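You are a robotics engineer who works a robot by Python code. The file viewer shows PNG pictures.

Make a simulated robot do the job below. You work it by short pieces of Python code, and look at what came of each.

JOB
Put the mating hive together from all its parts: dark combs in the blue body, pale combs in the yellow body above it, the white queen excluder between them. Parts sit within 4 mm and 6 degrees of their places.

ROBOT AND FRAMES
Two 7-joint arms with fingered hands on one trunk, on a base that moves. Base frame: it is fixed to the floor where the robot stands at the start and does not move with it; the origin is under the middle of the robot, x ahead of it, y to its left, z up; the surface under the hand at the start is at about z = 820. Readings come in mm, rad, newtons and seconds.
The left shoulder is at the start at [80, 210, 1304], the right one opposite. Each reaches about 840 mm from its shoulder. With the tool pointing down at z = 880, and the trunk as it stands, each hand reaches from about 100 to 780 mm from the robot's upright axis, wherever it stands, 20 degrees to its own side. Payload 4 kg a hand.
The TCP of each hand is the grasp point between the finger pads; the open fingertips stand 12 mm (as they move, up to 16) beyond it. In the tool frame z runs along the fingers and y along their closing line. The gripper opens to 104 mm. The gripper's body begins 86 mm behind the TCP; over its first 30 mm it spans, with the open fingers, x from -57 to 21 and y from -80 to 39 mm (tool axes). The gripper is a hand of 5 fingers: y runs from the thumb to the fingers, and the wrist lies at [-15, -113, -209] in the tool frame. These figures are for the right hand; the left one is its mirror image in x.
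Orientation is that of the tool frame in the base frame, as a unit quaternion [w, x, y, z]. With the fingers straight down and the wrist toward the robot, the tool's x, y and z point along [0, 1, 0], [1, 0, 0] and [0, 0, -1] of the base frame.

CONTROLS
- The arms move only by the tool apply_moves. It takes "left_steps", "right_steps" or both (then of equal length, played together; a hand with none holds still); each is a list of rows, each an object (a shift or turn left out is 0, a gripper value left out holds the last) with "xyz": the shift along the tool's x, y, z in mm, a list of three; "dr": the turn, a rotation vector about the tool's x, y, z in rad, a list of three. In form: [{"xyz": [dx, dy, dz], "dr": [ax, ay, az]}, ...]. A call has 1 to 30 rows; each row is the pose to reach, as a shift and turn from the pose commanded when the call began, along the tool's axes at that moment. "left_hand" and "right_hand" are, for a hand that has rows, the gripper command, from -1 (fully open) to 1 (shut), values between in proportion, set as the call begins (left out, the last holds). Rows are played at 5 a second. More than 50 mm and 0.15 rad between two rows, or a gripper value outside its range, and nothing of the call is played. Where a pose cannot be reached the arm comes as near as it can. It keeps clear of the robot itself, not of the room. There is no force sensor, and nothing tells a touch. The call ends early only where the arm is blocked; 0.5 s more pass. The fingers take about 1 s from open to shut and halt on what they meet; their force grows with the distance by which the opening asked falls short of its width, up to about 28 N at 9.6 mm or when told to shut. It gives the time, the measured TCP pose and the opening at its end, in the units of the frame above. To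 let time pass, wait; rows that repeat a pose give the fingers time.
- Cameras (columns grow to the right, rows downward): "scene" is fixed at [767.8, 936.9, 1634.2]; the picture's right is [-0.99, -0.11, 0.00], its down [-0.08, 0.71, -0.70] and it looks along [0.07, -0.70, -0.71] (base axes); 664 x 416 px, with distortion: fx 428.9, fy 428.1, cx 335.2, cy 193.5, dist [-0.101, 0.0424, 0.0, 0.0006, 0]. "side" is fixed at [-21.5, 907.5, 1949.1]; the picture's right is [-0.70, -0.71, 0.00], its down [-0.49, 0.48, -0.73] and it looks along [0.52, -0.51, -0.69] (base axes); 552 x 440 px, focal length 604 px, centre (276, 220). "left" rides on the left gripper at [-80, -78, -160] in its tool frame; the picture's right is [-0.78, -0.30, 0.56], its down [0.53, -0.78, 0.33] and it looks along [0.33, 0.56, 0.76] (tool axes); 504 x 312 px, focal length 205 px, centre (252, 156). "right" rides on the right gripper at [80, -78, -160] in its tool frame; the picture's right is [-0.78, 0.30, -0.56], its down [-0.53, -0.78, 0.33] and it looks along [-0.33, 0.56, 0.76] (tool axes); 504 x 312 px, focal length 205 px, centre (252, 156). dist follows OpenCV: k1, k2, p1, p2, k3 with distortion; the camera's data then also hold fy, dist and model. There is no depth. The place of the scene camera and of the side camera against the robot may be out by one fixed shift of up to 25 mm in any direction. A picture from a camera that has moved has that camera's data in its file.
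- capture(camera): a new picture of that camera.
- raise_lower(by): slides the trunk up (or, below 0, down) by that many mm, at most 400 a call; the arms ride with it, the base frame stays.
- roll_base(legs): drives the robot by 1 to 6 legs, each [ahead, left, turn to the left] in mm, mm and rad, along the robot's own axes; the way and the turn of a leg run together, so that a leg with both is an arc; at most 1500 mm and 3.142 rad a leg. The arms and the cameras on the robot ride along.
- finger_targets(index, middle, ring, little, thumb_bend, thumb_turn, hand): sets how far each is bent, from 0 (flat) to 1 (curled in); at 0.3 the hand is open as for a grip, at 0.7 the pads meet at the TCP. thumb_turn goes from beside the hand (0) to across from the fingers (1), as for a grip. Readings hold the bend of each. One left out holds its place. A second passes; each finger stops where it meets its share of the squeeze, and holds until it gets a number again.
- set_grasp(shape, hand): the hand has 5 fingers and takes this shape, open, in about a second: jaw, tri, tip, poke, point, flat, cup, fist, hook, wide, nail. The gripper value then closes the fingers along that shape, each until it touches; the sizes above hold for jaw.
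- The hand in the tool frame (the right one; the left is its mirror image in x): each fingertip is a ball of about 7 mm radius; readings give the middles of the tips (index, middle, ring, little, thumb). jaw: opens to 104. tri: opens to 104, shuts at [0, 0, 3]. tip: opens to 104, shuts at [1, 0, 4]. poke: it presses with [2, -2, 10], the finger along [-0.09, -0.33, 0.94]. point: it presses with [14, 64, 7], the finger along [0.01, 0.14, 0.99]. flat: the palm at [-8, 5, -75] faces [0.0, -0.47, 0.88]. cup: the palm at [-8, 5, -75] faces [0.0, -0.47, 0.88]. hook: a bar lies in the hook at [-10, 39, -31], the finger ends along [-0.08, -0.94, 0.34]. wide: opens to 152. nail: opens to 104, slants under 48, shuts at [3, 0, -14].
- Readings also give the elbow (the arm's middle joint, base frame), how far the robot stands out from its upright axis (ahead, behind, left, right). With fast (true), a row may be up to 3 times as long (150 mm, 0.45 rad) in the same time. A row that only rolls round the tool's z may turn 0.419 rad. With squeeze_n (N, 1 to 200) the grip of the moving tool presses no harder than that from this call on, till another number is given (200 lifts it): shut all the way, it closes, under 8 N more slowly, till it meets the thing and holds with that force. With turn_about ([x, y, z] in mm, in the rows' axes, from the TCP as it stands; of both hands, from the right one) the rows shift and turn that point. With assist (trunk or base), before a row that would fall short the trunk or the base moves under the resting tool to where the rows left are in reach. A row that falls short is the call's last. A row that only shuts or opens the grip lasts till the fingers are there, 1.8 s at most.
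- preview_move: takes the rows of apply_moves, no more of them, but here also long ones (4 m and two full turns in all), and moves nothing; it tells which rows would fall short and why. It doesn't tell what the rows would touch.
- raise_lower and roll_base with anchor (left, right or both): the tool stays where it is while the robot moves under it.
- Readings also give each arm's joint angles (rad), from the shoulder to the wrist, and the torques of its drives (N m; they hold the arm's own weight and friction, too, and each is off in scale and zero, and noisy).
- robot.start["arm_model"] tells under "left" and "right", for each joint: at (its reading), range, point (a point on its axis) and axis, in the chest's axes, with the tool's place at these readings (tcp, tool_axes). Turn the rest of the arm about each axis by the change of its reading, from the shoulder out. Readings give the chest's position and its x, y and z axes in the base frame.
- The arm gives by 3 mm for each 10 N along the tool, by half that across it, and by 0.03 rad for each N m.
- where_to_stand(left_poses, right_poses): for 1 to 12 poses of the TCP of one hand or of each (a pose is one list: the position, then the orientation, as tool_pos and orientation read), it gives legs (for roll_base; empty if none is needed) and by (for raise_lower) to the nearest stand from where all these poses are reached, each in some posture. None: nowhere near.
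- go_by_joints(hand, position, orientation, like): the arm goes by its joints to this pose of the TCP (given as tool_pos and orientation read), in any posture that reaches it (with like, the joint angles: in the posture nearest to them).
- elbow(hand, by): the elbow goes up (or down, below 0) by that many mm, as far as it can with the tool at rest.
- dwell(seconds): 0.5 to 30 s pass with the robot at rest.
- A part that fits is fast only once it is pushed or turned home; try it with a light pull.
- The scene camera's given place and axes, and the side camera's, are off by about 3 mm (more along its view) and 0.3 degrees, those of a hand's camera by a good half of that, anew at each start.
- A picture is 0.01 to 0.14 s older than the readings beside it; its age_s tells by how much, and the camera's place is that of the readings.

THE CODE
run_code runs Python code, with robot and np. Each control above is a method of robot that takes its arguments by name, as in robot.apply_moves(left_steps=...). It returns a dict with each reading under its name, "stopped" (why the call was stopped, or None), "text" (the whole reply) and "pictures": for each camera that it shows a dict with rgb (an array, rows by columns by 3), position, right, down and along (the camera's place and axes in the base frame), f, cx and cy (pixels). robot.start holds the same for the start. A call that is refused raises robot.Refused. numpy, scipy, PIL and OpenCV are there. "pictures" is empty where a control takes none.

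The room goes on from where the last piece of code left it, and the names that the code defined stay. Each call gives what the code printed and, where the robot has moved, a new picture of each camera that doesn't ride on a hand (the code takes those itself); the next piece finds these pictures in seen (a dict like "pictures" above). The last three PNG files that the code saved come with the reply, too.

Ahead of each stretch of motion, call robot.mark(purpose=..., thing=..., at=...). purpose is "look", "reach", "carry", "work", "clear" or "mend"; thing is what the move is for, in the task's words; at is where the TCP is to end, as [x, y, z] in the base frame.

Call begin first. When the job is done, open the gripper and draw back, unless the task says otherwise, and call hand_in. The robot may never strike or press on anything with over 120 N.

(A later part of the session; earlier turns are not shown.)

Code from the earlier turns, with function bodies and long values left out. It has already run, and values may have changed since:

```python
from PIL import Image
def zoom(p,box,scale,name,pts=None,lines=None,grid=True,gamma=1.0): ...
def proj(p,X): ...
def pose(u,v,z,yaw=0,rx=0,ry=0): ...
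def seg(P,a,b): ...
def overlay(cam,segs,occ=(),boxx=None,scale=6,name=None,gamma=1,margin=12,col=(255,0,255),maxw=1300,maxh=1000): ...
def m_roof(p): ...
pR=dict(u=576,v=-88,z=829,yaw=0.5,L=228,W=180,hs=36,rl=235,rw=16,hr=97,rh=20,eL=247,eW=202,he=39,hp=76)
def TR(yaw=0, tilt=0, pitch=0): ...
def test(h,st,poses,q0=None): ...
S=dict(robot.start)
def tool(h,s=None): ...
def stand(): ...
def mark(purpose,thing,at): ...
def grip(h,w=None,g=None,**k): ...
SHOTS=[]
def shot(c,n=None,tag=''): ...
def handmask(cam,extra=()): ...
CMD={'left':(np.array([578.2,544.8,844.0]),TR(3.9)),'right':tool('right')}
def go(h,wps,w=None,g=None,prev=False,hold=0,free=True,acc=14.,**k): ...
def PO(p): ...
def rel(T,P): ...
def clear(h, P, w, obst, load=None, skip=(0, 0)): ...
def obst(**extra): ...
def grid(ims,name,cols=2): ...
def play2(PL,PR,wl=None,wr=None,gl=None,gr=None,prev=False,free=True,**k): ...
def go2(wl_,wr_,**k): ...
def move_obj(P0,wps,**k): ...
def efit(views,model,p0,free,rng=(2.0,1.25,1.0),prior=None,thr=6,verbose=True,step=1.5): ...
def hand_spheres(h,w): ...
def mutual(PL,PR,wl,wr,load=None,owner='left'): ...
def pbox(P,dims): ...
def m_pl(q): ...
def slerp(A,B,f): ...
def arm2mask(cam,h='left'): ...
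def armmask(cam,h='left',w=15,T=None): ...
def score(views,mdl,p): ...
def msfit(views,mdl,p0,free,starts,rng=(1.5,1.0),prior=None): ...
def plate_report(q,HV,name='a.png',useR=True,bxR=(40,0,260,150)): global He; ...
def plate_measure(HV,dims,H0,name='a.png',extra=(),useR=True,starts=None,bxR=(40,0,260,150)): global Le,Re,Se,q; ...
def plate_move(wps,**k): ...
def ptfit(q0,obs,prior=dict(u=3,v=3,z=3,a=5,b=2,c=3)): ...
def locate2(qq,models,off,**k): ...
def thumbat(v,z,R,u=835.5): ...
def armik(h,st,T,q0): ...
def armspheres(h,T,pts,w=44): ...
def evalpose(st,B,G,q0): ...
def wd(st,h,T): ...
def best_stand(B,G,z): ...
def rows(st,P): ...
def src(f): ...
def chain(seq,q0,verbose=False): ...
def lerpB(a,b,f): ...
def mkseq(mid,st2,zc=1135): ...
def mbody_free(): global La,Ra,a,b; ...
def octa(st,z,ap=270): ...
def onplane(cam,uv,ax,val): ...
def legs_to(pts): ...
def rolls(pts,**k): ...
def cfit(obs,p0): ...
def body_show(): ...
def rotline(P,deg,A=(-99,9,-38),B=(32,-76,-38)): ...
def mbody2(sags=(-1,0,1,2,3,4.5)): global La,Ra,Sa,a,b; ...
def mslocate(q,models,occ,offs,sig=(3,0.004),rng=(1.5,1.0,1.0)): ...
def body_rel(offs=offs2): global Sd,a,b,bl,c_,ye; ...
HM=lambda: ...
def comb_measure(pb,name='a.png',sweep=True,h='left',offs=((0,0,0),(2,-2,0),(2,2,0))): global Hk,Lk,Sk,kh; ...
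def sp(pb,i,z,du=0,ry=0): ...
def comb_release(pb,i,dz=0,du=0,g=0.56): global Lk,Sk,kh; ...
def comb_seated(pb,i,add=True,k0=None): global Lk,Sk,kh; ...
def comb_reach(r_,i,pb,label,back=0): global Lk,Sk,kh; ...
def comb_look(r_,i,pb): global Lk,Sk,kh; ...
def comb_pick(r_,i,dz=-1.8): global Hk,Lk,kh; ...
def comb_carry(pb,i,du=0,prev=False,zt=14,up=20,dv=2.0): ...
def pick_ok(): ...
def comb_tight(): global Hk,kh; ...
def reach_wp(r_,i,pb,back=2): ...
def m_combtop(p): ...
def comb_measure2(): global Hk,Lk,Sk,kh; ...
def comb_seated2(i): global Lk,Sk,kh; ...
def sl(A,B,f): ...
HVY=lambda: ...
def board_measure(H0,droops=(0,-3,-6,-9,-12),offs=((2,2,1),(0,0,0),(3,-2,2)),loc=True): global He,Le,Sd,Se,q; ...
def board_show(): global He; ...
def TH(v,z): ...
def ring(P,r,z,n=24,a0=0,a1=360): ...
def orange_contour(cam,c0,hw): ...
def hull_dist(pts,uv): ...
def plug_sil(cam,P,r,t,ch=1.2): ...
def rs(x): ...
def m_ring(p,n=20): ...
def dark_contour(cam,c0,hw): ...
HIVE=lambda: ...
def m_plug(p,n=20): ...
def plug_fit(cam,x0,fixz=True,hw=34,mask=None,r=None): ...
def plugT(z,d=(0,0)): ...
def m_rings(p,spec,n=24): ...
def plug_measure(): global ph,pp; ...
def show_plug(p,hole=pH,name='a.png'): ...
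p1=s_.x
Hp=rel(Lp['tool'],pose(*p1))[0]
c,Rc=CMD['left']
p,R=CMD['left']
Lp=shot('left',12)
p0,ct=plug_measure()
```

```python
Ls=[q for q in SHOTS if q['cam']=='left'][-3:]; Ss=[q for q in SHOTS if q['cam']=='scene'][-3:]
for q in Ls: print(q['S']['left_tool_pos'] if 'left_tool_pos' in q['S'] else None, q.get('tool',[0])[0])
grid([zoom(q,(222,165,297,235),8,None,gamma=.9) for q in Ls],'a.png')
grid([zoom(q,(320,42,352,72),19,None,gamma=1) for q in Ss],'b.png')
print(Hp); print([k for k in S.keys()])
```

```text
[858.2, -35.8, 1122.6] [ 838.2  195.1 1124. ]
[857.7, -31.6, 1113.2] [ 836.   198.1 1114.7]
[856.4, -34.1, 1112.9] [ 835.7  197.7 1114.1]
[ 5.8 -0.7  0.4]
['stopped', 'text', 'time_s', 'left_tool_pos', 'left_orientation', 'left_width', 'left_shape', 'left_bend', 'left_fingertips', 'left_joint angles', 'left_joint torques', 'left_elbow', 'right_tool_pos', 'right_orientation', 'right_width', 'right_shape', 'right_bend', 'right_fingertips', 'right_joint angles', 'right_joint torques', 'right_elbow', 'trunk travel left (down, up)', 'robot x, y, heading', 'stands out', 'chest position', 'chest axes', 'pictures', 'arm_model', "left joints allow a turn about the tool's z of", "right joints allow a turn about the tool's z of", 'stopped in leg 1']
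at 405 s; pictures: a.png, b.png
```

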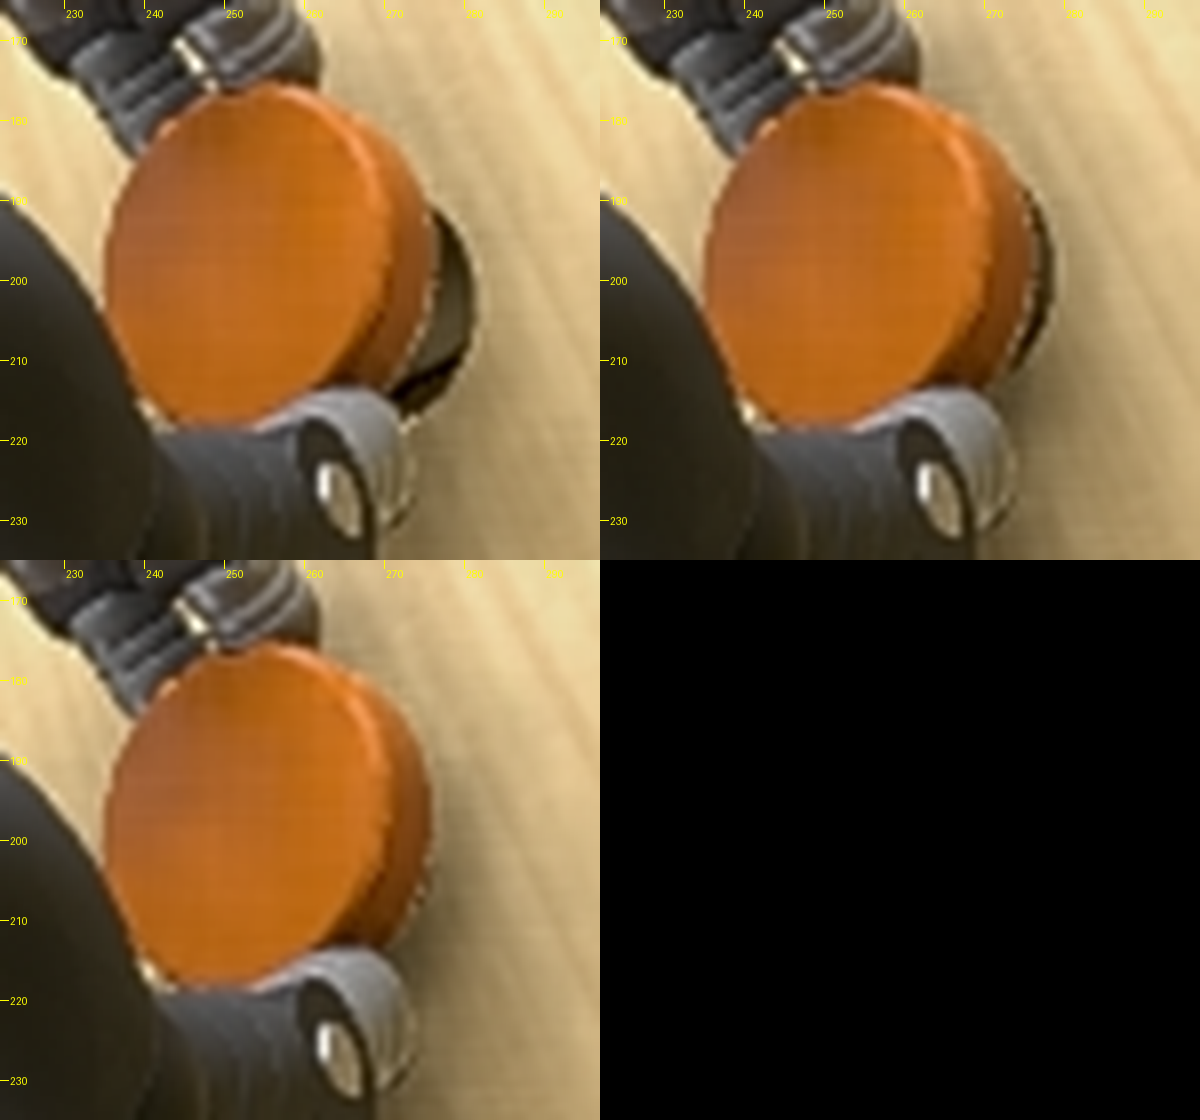

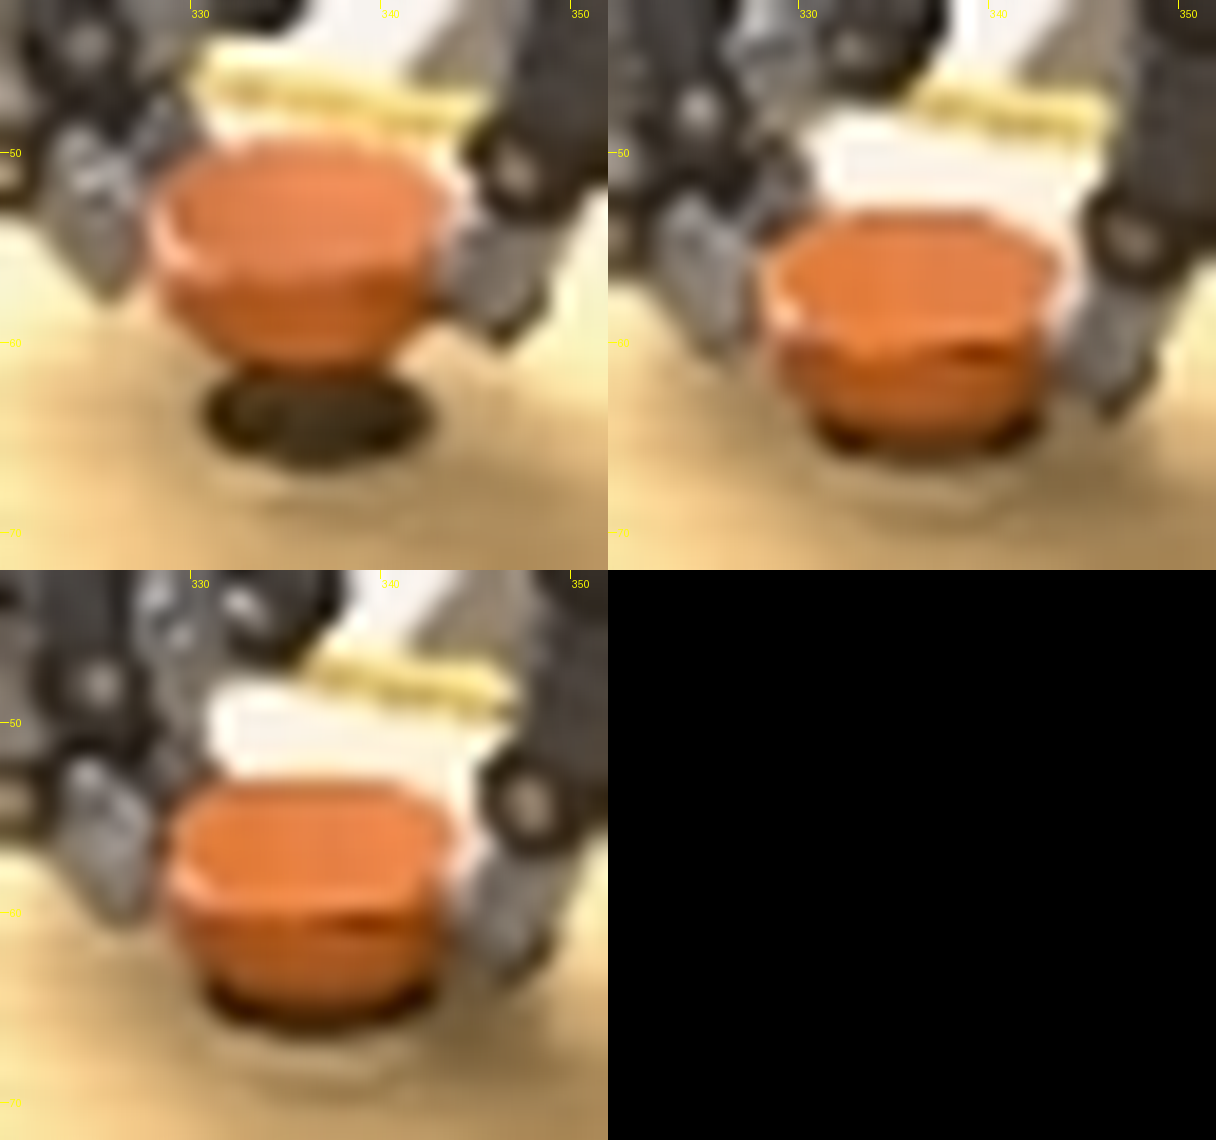

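```python
Hp=np.array([3.5,0.2,0.6])
tq0=np.array(S['left_joint torques'])
p,R=CMD['left']
r=go('left',[(p+[0,0.3,-6.0],R,15,0)],free=False)
print(tool('left')[0],CMD['left'][0], np.array(S['left_joint torques'])-tq0)
Lp=shot('left',12); Sp=shot('scene',10); p0,ct=plug_measure(); print(p0); show_plug(p0)
```

```text
t=406.2 left [ 833.6  197.8 1107.3] ypr [-2.85, -0.03, -0.16] w 34.4 elbow [ 539.2  417.2 1178.5] chest z 1378.7
[ 833.6  197.8 1107.3] [ 834.2  198.2 1107.1] [-0.4 -0.6 -0.  -0.5  0.2  0.  -0.1]
left 612 loc-read [ 1.7 -1.6  1.6] [-0.   0.1  0. ]
left 611 loc-read [ 1.8 -1.6  1.6] [-0.   0.1  0. ]
[ 835.7  199.7 1108.3]
at 406 s; pictures: scene, side, a.png
```

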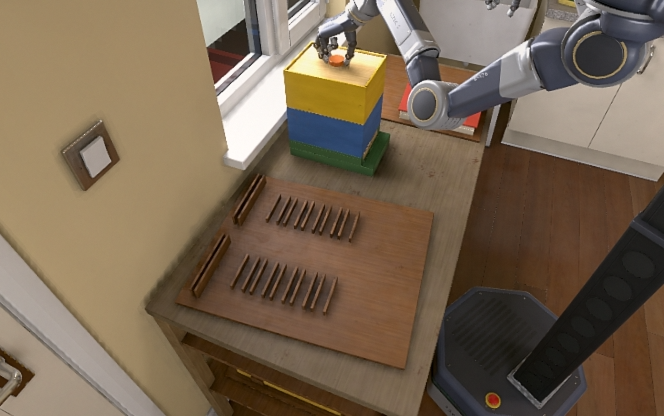

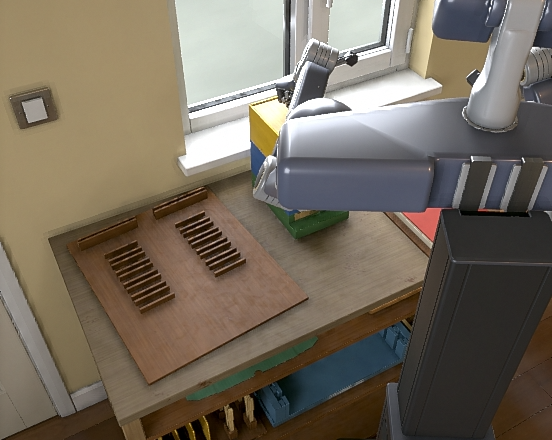

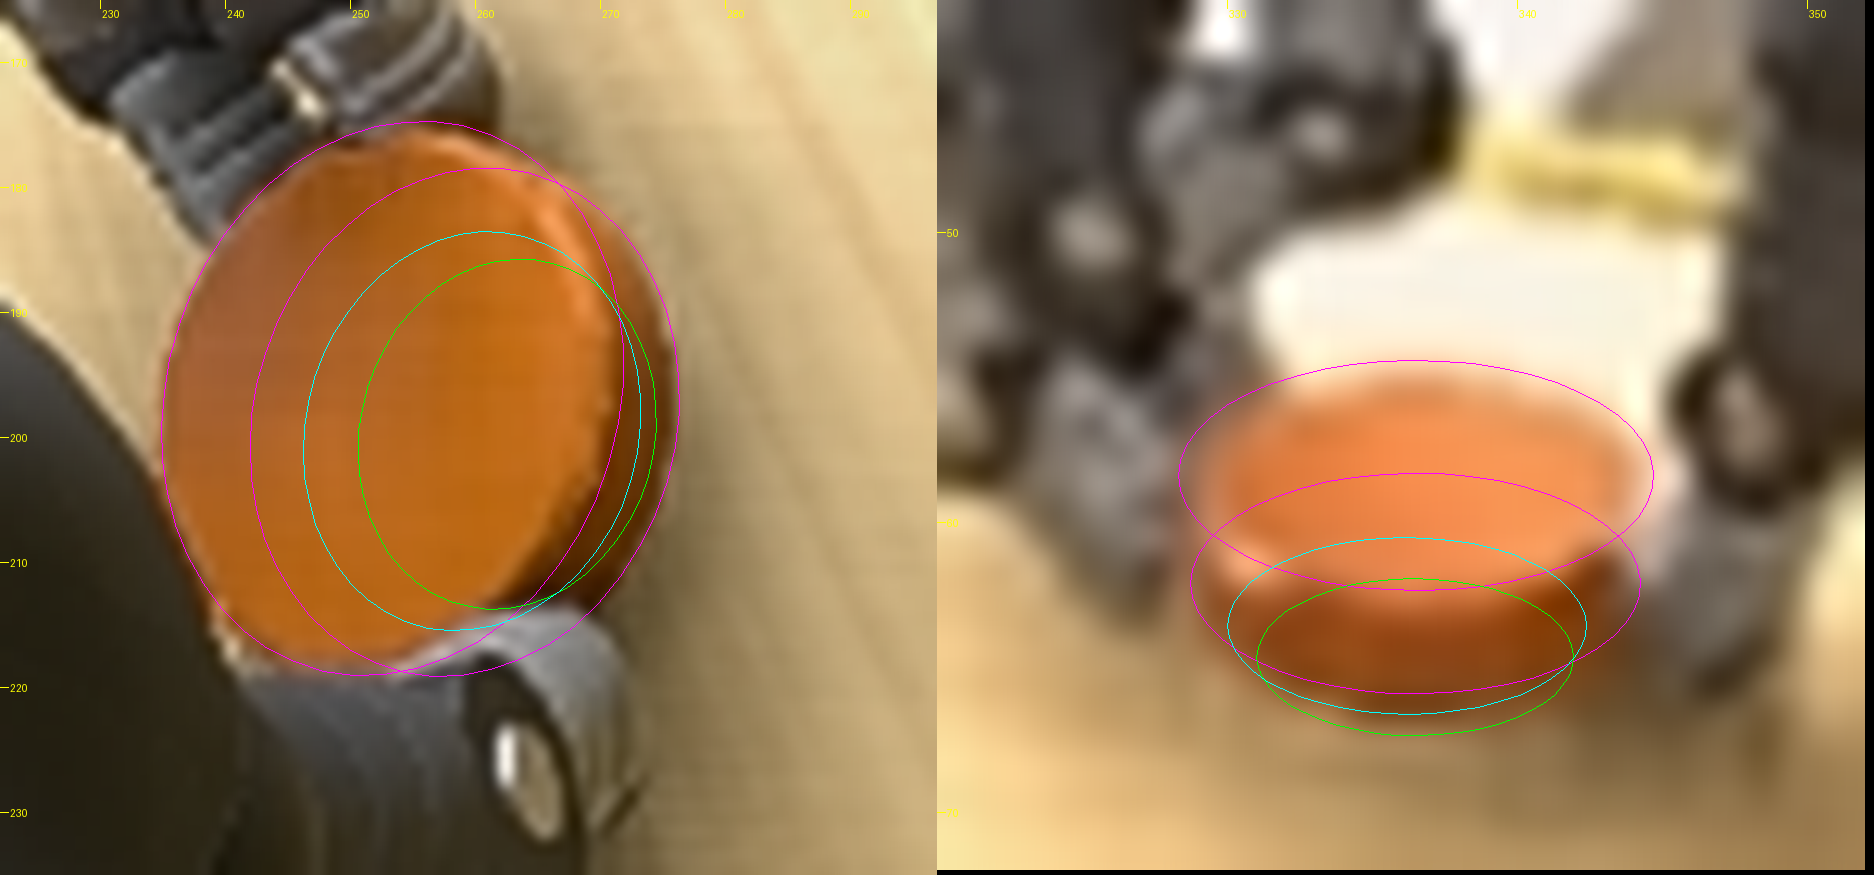

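```python
tq0=np.array(S['left_joint torques'])
p,R=CMD['left']
r=go('left',[(p+[0,0.5,-2.3],R,15,0)],free=False)
print(tool('left')[0],CMD['left'][0], np.array(S['left_joint torques'])-tq0)
mark('clear','orange plug',tool('left')[0])
grip('left',w=58)
print(tool('left')[0],CMD['left'][0], np.array(S['left_joint torques'])-tq0)
Lp=shot('left',12); Sp=shot('scene',10); p0,ct=plug_measure(); print(p0); show_plug(np.array([836.0,200.9,1104.6]))
```

```text
t=406.4 left [ 833.7  197.8 1107.2] ypr [-2.85, -0.05, -0.32] w 34.4 elbow [ 539.2  417.2 1178.5] chest z 1378.7
[ 833.7  197.8 1107.2] [ 834.2  198.7 1104.8] [ 0.1 -2.2 -0.5 -0.5 -0.  -0.1  0. ]
t=407.9 left [ 833.4  197.8 1106.9] ypr [-2.85, -0.07, 0.09] w 58.7 elbow [ 540.4  419.7 1179.9] chest z 1377.8
[[-8.8, 37.7, 4.0], [8.9, 38.5, 3.1], [25.0, -7.1, -56.3], [36.3, -8.0, -63.4], [-0.5, -35.7, 2.7]]
[ 833.4  197.8 1106.9] [ 834.2  198.7 1104.8] [ 0.4 -1.3  0.3 -1.  -0.2  0.  -0.1]
left 617 loc-read [ 2.7 -1.7  2. ] [ 0.1  0.1 -0. ]
left 561 loc-read [ 1.7 -1.7  2.3] [ 0.1 -0.2 -0.1]
[ 836.4  199.5 1108.3]
at 408 s; pictures: scene, side, a.png
```

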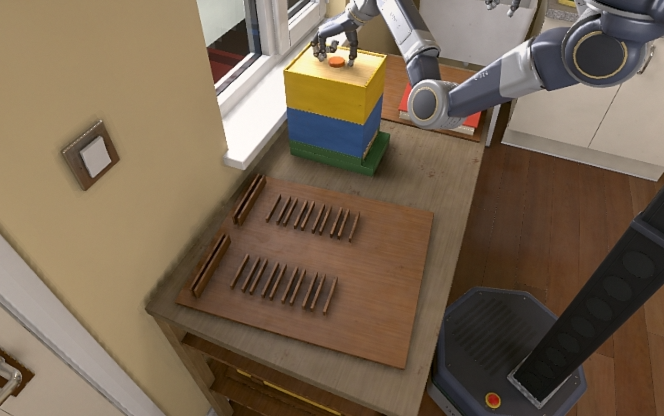

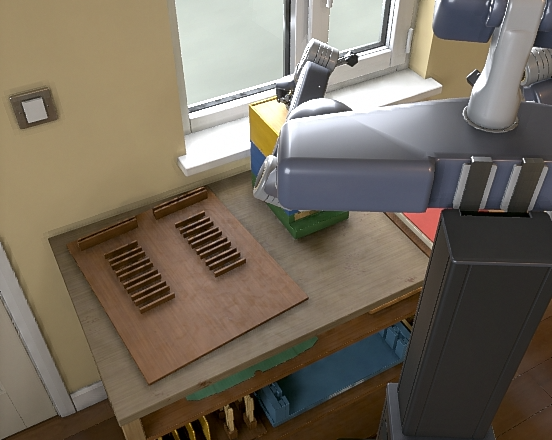

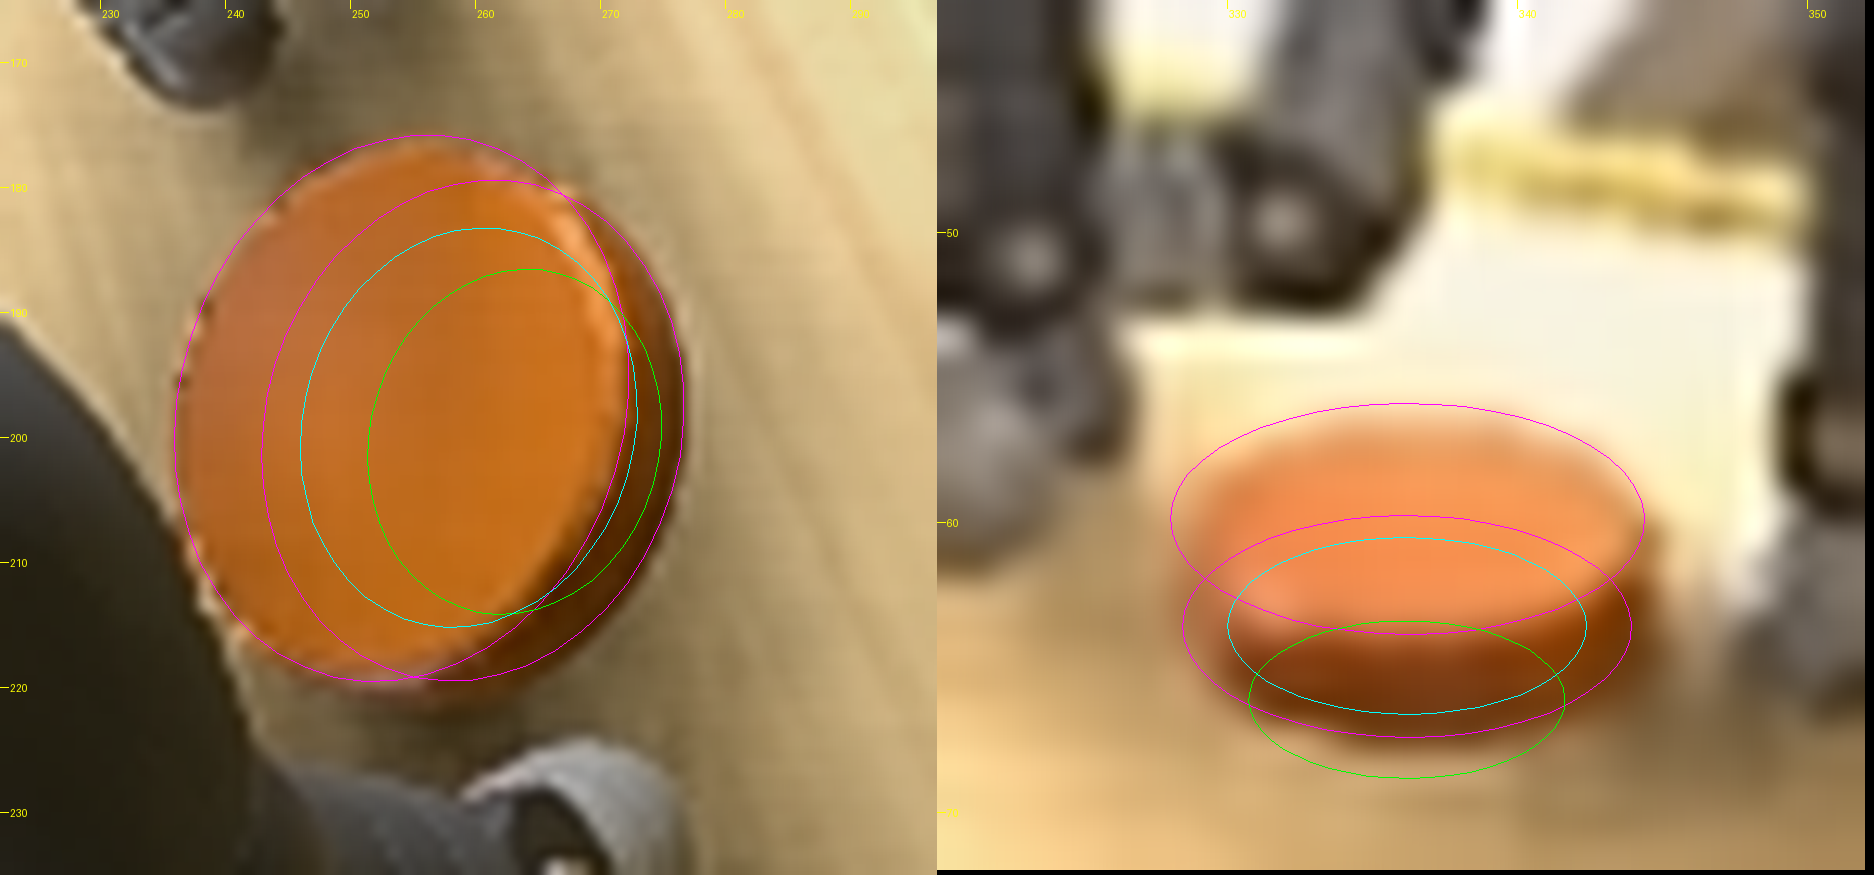

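```python
print(pR)
Rr=shot('right',8); Sr=shot('scene',6); Dr=shot('side',6)
Image.fromarray(np.clip(Rr['rgb'],0,255).astype('uint8')).resize((1512,936),Image.BICUBIC).save('a.png')
print(tool('right'),S['right_width'],stand(),S['chest position'],S['trunk travel left (down, up)'])
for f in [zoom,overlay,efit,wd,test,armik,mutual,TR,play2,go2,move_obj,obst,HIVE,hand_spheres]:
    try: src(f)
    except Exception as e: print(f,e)
```

```text
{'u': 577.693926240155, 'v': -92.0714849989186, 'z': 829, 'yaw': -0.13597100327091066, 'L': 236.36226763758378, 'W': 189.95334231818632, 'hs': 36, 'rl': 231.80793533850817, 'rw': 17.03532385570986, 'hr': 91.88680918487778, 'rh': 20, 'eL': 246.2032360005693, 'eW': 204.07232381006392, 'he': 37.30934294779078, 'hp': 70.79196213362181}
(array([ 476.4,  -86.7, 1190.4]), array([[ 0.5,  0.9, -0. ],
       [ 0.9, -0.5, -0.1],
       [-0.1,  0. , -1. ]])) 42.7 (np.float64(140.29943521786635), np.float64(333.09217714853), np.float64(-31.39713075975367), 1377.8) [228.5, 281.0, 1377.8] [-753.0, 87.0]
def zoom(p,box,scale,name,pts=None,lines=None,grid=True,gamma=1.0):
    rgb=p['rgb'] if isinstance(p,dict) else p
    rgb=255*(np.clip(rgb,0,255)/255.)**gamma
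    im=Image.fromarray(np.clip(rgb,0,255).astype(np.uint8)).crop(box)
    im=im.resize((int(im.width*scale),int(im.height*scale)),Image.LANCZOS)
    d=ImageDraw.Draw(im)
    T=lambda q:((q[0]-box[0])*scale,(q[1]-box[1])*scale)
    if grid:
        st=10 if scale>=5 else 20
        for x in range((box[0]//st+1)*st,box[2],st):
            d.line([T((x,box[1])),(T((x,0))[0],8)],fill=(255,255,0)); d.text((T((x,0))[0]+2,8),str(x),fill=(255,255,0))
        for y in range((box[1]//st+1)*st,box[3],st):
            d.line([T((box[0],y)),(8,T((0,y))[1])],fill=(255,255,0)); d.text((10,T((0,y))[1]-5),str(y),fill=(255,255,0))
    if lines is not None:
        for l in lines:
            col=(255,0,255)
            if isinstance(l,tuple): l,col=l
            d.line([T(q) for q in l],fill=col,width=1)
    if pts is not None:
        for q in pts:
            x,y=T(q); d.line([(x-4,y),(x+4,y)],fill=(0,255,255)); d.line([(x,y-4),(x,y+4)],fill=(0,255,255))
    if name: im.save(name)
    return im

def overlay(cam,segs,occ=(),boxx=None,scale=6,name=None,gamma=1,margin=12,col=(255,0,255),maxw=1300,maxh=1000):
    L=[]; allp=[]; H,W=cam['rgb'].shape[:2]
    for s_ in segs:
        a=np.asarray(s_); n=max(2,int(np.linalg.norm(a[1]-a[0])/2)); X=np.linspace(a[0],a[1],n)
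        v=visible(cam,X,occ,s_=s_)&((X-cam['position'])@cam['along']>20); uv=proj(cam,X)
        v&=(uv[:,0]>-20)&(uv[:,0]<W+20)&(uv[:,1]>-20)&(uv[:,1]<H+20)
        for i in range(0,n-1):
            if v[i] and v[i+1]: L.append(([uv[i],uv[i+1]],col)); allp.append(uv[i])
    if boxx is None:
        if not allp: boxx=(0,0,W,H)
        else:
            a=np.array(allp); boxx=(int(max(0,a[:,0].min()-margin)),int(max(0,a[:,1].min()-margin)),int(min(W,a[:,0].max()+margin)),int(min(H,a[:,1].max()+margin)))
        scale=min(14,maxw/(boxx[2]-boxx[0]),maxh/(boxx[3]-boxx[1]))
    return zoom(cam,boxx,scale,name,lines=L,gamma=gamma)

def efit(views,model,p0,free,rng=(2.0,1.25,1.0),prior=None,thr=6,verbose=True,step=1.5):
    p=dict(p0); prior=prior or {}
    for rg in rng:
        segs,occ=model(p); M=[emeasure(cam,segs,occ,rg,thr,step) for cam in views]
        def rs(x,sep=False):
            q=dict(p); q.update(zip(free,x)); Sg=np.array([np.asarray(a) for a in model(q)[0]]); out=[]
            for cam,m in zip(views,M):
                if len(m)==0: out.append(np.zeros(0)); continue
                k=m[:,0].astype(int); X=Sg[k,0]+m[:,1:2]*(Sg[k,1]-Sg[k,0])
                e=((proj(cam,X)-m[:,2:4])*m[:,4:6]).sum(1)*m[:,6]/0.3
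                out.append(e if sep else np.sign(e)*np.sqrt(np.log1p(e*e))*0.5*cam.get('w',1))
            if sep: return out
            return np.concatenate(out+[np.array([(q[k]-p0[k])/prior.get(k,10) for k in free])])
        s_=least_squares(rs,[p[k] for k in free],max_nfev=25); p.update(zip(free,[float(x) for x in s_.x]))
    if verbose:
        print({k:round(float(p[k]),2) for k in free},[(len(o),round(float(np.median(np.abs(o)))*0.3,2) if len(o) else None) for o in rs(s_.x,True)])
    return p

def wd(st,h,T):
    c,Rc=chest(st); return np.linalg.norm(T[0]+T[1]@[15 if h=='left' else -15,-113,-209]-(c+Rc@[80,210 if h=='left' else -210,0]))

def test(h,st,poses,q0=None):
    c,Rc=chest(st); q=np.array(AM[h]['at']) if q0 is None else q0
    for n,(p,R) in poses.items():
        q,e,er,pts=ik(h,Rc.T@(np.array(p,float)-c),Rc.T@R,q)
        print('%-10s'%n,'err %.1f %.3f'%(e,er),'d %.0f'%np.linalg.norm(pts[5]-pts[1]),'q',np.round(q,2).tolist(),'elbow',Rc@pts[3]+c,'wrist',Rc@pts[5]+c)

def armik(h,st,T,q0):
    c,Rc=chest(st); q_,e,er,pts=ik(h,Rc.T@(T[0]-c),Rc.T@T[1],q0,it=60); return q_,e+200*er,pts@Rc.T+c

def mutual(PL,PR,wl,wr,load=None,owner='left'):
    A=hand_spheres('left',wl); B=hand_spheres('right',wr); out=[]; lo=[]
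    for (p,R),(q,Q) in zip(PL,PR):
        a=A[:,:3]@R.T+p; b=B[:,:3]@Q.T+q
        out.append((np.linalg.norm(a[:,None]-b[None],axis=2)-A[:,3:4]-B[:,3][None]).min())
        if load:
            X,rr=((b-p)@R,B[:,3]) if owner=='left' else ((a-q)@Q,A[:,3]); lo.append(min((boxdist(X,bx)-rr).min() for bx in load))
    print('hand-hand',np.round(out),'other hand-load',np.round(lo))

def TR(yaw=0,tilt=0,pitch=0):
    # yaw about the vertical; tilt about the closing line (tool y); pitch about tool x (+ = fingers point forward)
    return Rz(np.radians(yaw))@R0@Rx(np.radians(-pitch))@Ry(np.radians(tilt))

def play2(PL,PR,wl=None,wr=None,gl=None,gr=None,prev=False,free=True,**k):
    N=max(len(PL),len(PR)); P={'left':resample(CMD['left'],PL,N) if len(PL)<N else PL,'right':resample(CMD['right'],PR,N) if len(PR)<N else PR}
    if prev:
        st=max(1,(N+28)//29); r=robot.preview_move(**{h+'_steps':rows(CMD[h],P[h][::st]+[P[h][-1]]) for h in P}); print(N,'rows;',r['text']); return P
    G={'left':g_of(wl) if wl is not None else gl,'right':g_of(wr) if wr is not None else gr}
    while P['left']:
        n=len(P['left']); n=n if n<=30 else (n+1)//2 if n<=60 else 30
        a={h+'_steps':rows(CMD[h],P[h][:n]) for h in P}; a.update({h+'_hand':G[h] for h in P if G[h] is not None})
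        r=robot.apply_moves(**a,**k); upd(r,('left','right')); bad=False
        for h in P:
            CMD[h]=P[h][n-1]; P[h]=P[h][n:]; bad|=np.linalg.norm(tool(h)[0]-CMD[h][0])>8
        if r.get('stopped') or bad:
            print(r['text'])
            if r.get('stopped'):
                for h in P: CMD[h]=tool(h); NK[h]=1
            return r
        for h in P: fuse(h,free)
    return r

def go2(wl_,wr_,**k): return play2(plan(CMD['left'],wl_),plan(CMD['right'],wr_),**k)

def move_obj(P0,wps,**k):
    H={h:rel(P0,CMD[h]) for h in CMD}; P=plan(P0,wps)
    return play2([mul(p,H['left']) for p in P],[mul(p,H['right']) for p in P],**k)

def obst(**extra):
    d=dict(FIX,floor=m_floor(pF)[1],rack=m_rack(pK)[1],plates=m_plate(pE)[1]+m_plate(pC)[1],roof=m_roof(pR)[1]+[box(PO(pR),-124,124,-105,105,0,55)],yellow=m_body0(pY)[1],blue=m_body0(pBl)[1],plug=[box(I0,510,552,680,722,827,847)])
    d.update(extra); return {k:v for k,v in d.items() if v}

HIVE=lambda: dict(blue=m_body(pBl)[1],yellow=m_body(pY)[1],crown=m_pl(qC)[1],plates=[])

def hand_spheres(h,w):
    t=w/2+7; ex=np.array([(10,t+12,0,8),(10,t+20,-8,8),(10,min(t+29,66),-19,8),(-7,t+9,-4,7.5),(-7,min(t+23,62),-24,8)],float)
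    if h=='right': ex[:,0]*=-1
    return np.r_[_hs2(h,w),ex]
at 408 s; pictures: a.png
```

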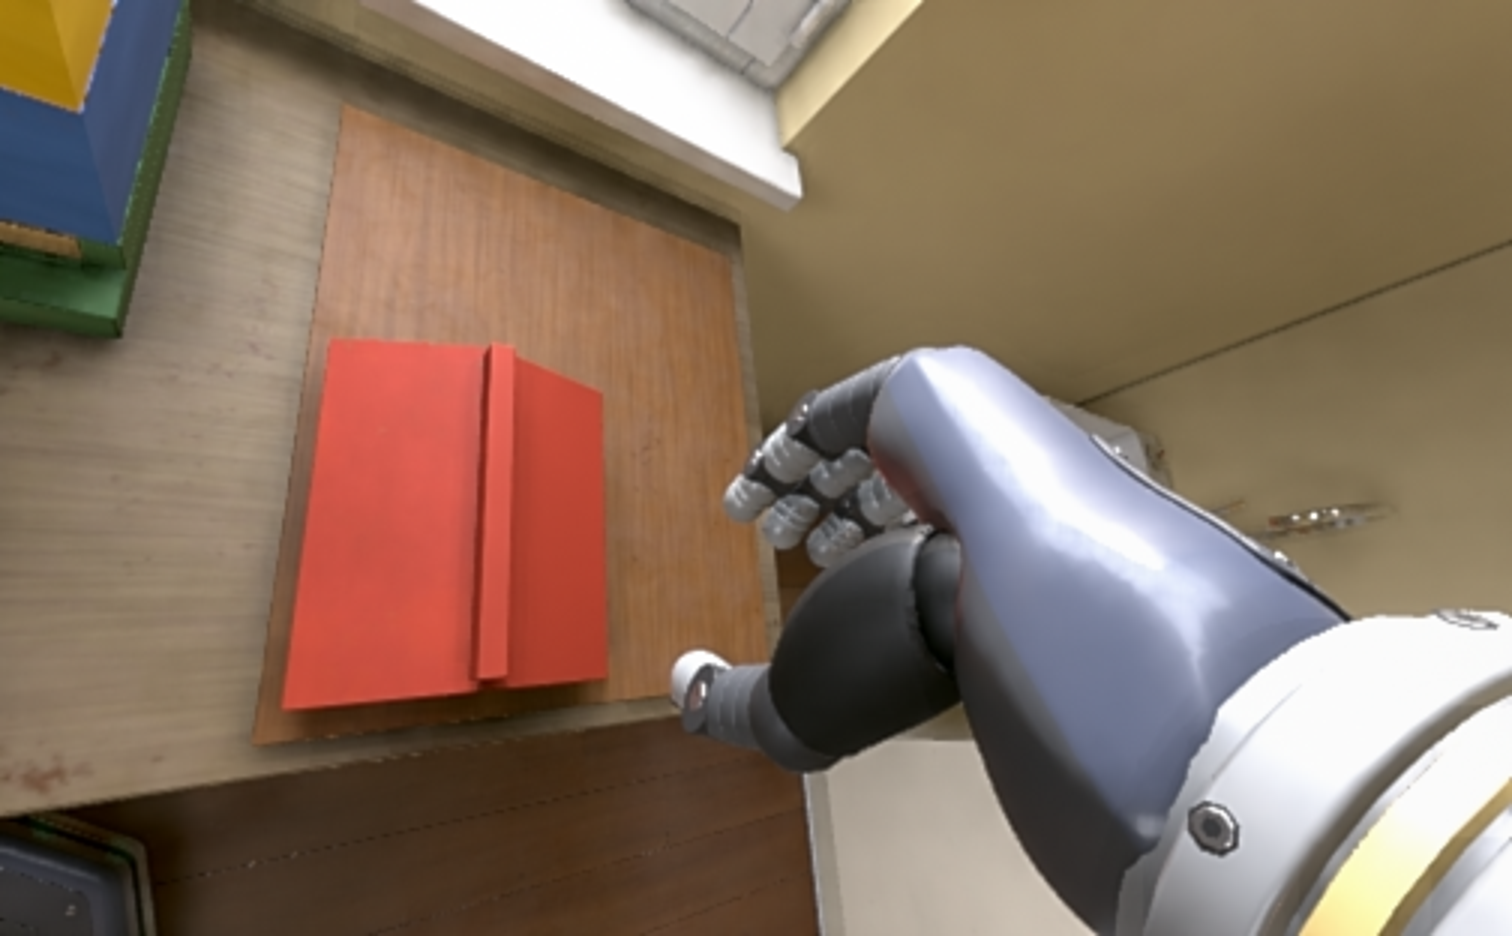

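```python
Rr['mask']=handmask('right')
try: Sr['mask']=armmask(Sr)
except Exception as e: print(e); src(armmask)
pR2=efit([Rr],m_roof,pR,['u','v','yaw'],rng=(4,2.5,1.5,1))
a=overlay(Rr,*m_roof(pR2),maxw=1000,maxh=950)
b=overlay(Sr,*m_roof(pR2),maxw=900,maxh=450); c=overlay(Dr,*m_roof(pR2),maxw=900,maxh=480)
im=Image.new('RGB',(1950,960)); im.paste(a,(0,0)); im.paste(b,(1010,0)); im.paste(c,(1010,470)); im.save('a.png')
zoom(Rr,(85,105,215,245),7,'b.png')
```

```text
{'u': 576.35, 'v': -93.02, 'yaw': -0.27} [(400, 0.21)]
at 408 s; pictures: a.png, b.png
```

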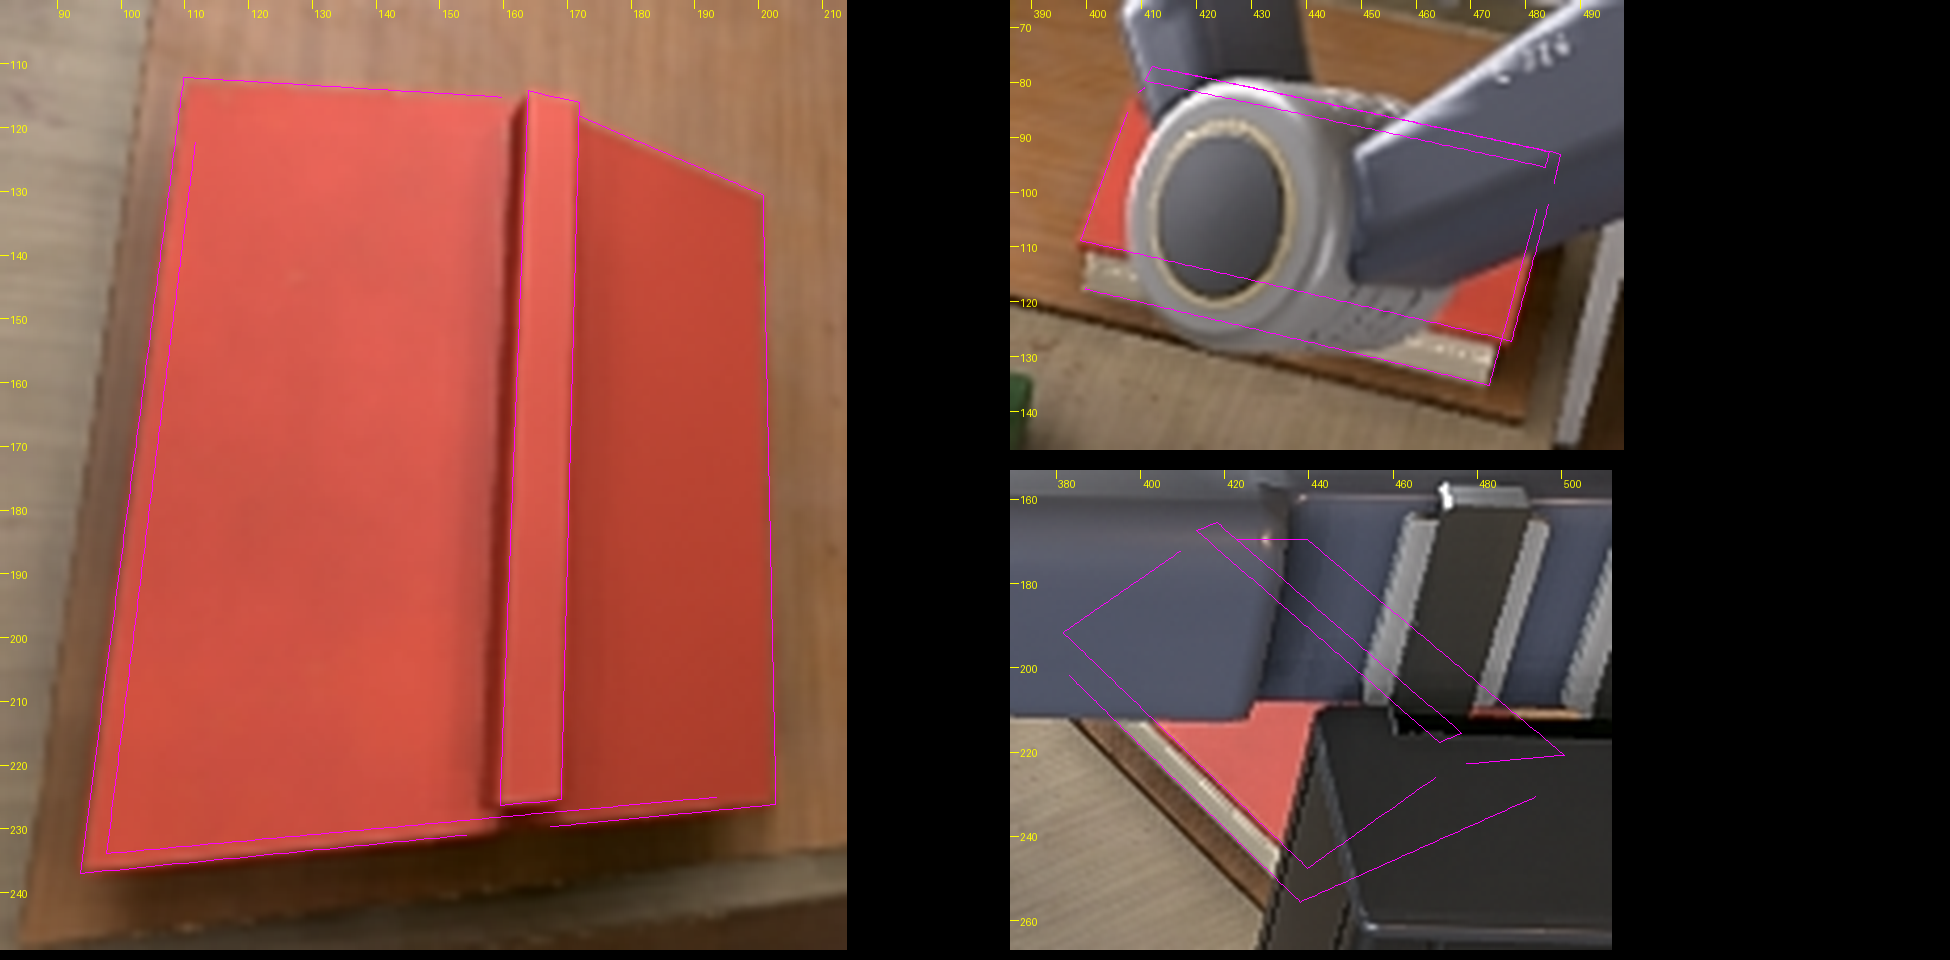

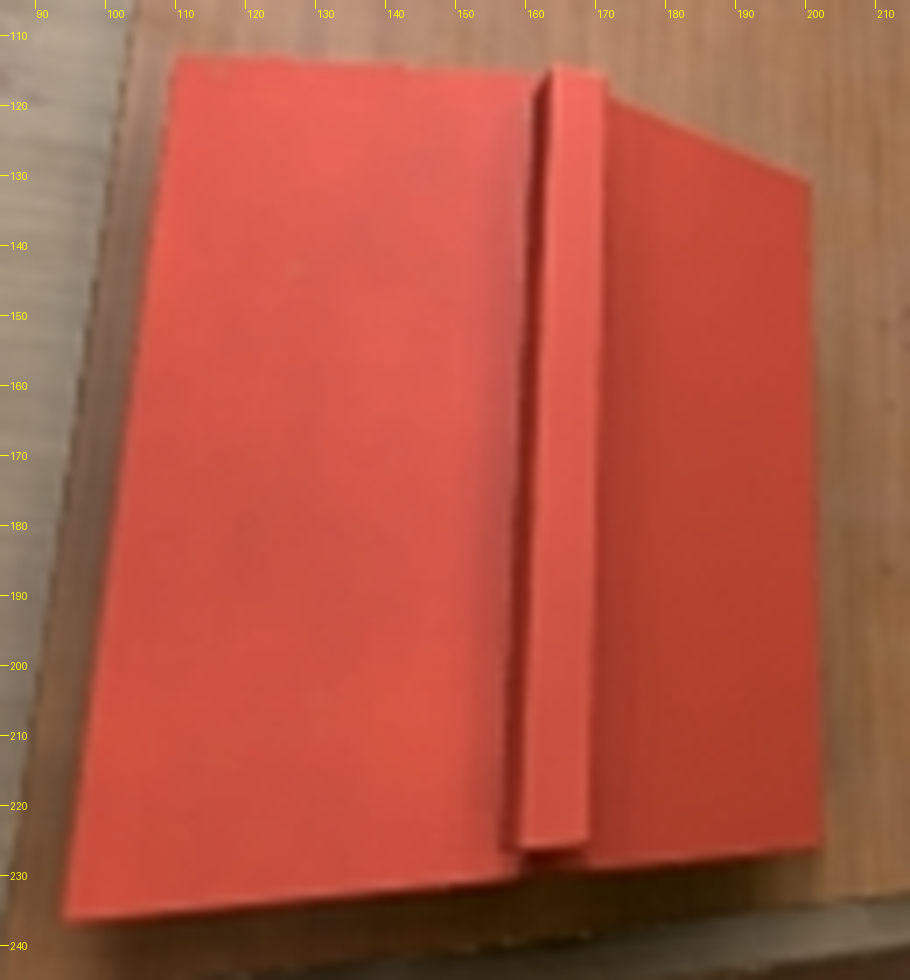

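```python
print(len(SHOTS), Rr['position'])
from collections import Counter
print(Counter(q['cam'] for q in SHOTS))
# find shots where the roof is least hidden
def redfrac(q):
    P=PO(pR2); X=np.array([P[0]+P[1]@[a,b,38+(102-abs(b))*0.36] for a in np.linspace(-110,110,12) for b in np.linspace(15,95,5)])
    d=(X-q['position'])@q['along']
    if d.min()<30: return 0,0
    uv=proj(q,X); H,W=q['rgb'].shape[:2]; ok=(uv[:,0]>0)&(uv[:,0]<W-1)&(uv[:,1]>0)&(uv[:,1]<H-1)
    c=q['rgb'][uv[ok,1].astype(int),uv[ok,0].astype(int)]
    return ((c[:,0]>1.7*c[:,1])&(c[:,0]>120)).sum()/len(X), d.mean()
out={}
for i,q in enumerate(SHOTS):
    f,d=redfrac(q)
    if f>0.9: out.setdefault(q['cam'],[]).append((i,int(d),np.round(q['position']).astype(int).tolist() if q['cam'] in('left','right') else 0))
for k,v in out.items(): print(k,v if k in('left','right') else [a[0] for a in v])
```

```text
333 [ 453.2   26.5 1339.2]
Counter({'left': 139, 'scene': 122, 'right': 45, 'side': 27})
right [(1, 381, [461, 83, 1259]), (4, 379, [460, 79, 1258]), (330, 410, [453, 27, 1339])]
scene [6, 10, 22, 24, 44, 51, 76, 85, 89, 92, 102, 113, 115, 118, 128, 131, 133, 144, 145, 148, 150, 152, 154, 156, 159, 161, 163, 166, 169, 184, 187, 193, 196, 214, 219, 223, 228, 232, 245, 256, 267, 278, 297, 315]
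left [(171, 599, [921, 377, 1282]), (174, 601, [923, 377, 1284]), (177, 601, [923, 377, 1284]), (180, 601, [923, 377, 1284])]
side [197]
at 408 s; pictures: none, as the robot has not moved
```

```python
idx=[6,22,51,89,118,144,156,169,196,232,267,315]
Sav=dict(SHOTS[6]); Sav['rgb']=np.mean([SHOTS[i]['rgb'] for i in [85,89,92,102,113,115,118,128,131,133,144,145,148,150,152,154,156,159,161,163,166,169]],0); Sav.pop('mask',None)
a=zoom(Sav,(390,68,495,145),9,None,gamma=0.9); b=zoom(SHOTS[197],(375,155,510,265),7,None)
grid([a,b],'a.png')
def m_roof2(p):
    P=PO(p); S_,occ=m_roof(p); r=p['rl']/2; w=p['rw']/2
    S_=S_+[seg(P,(-r,w,p['hb']),(r,w,p['hb']))]+[seg(P,(a*r,w,p['hb']),(a*r,w,p['hr'])) for a in(1,-1)]
    return S_,occ
print(SHOTS[174]['rgb'].shape)
grid([overlay(SHOTS[i],*m_roof(pR2),maxw=640,maxh=640) for i in (174,4)]+[overlay(Sav,*m_roof(pR2),maxw=900,maxh=640),overlay(SHOTS[197],*m_roof(pR2),maxw=900,maxh=640)],'b.png')
```

```text
(312, 504, 3)
at 408 s; pictures: a.png, b.png
```

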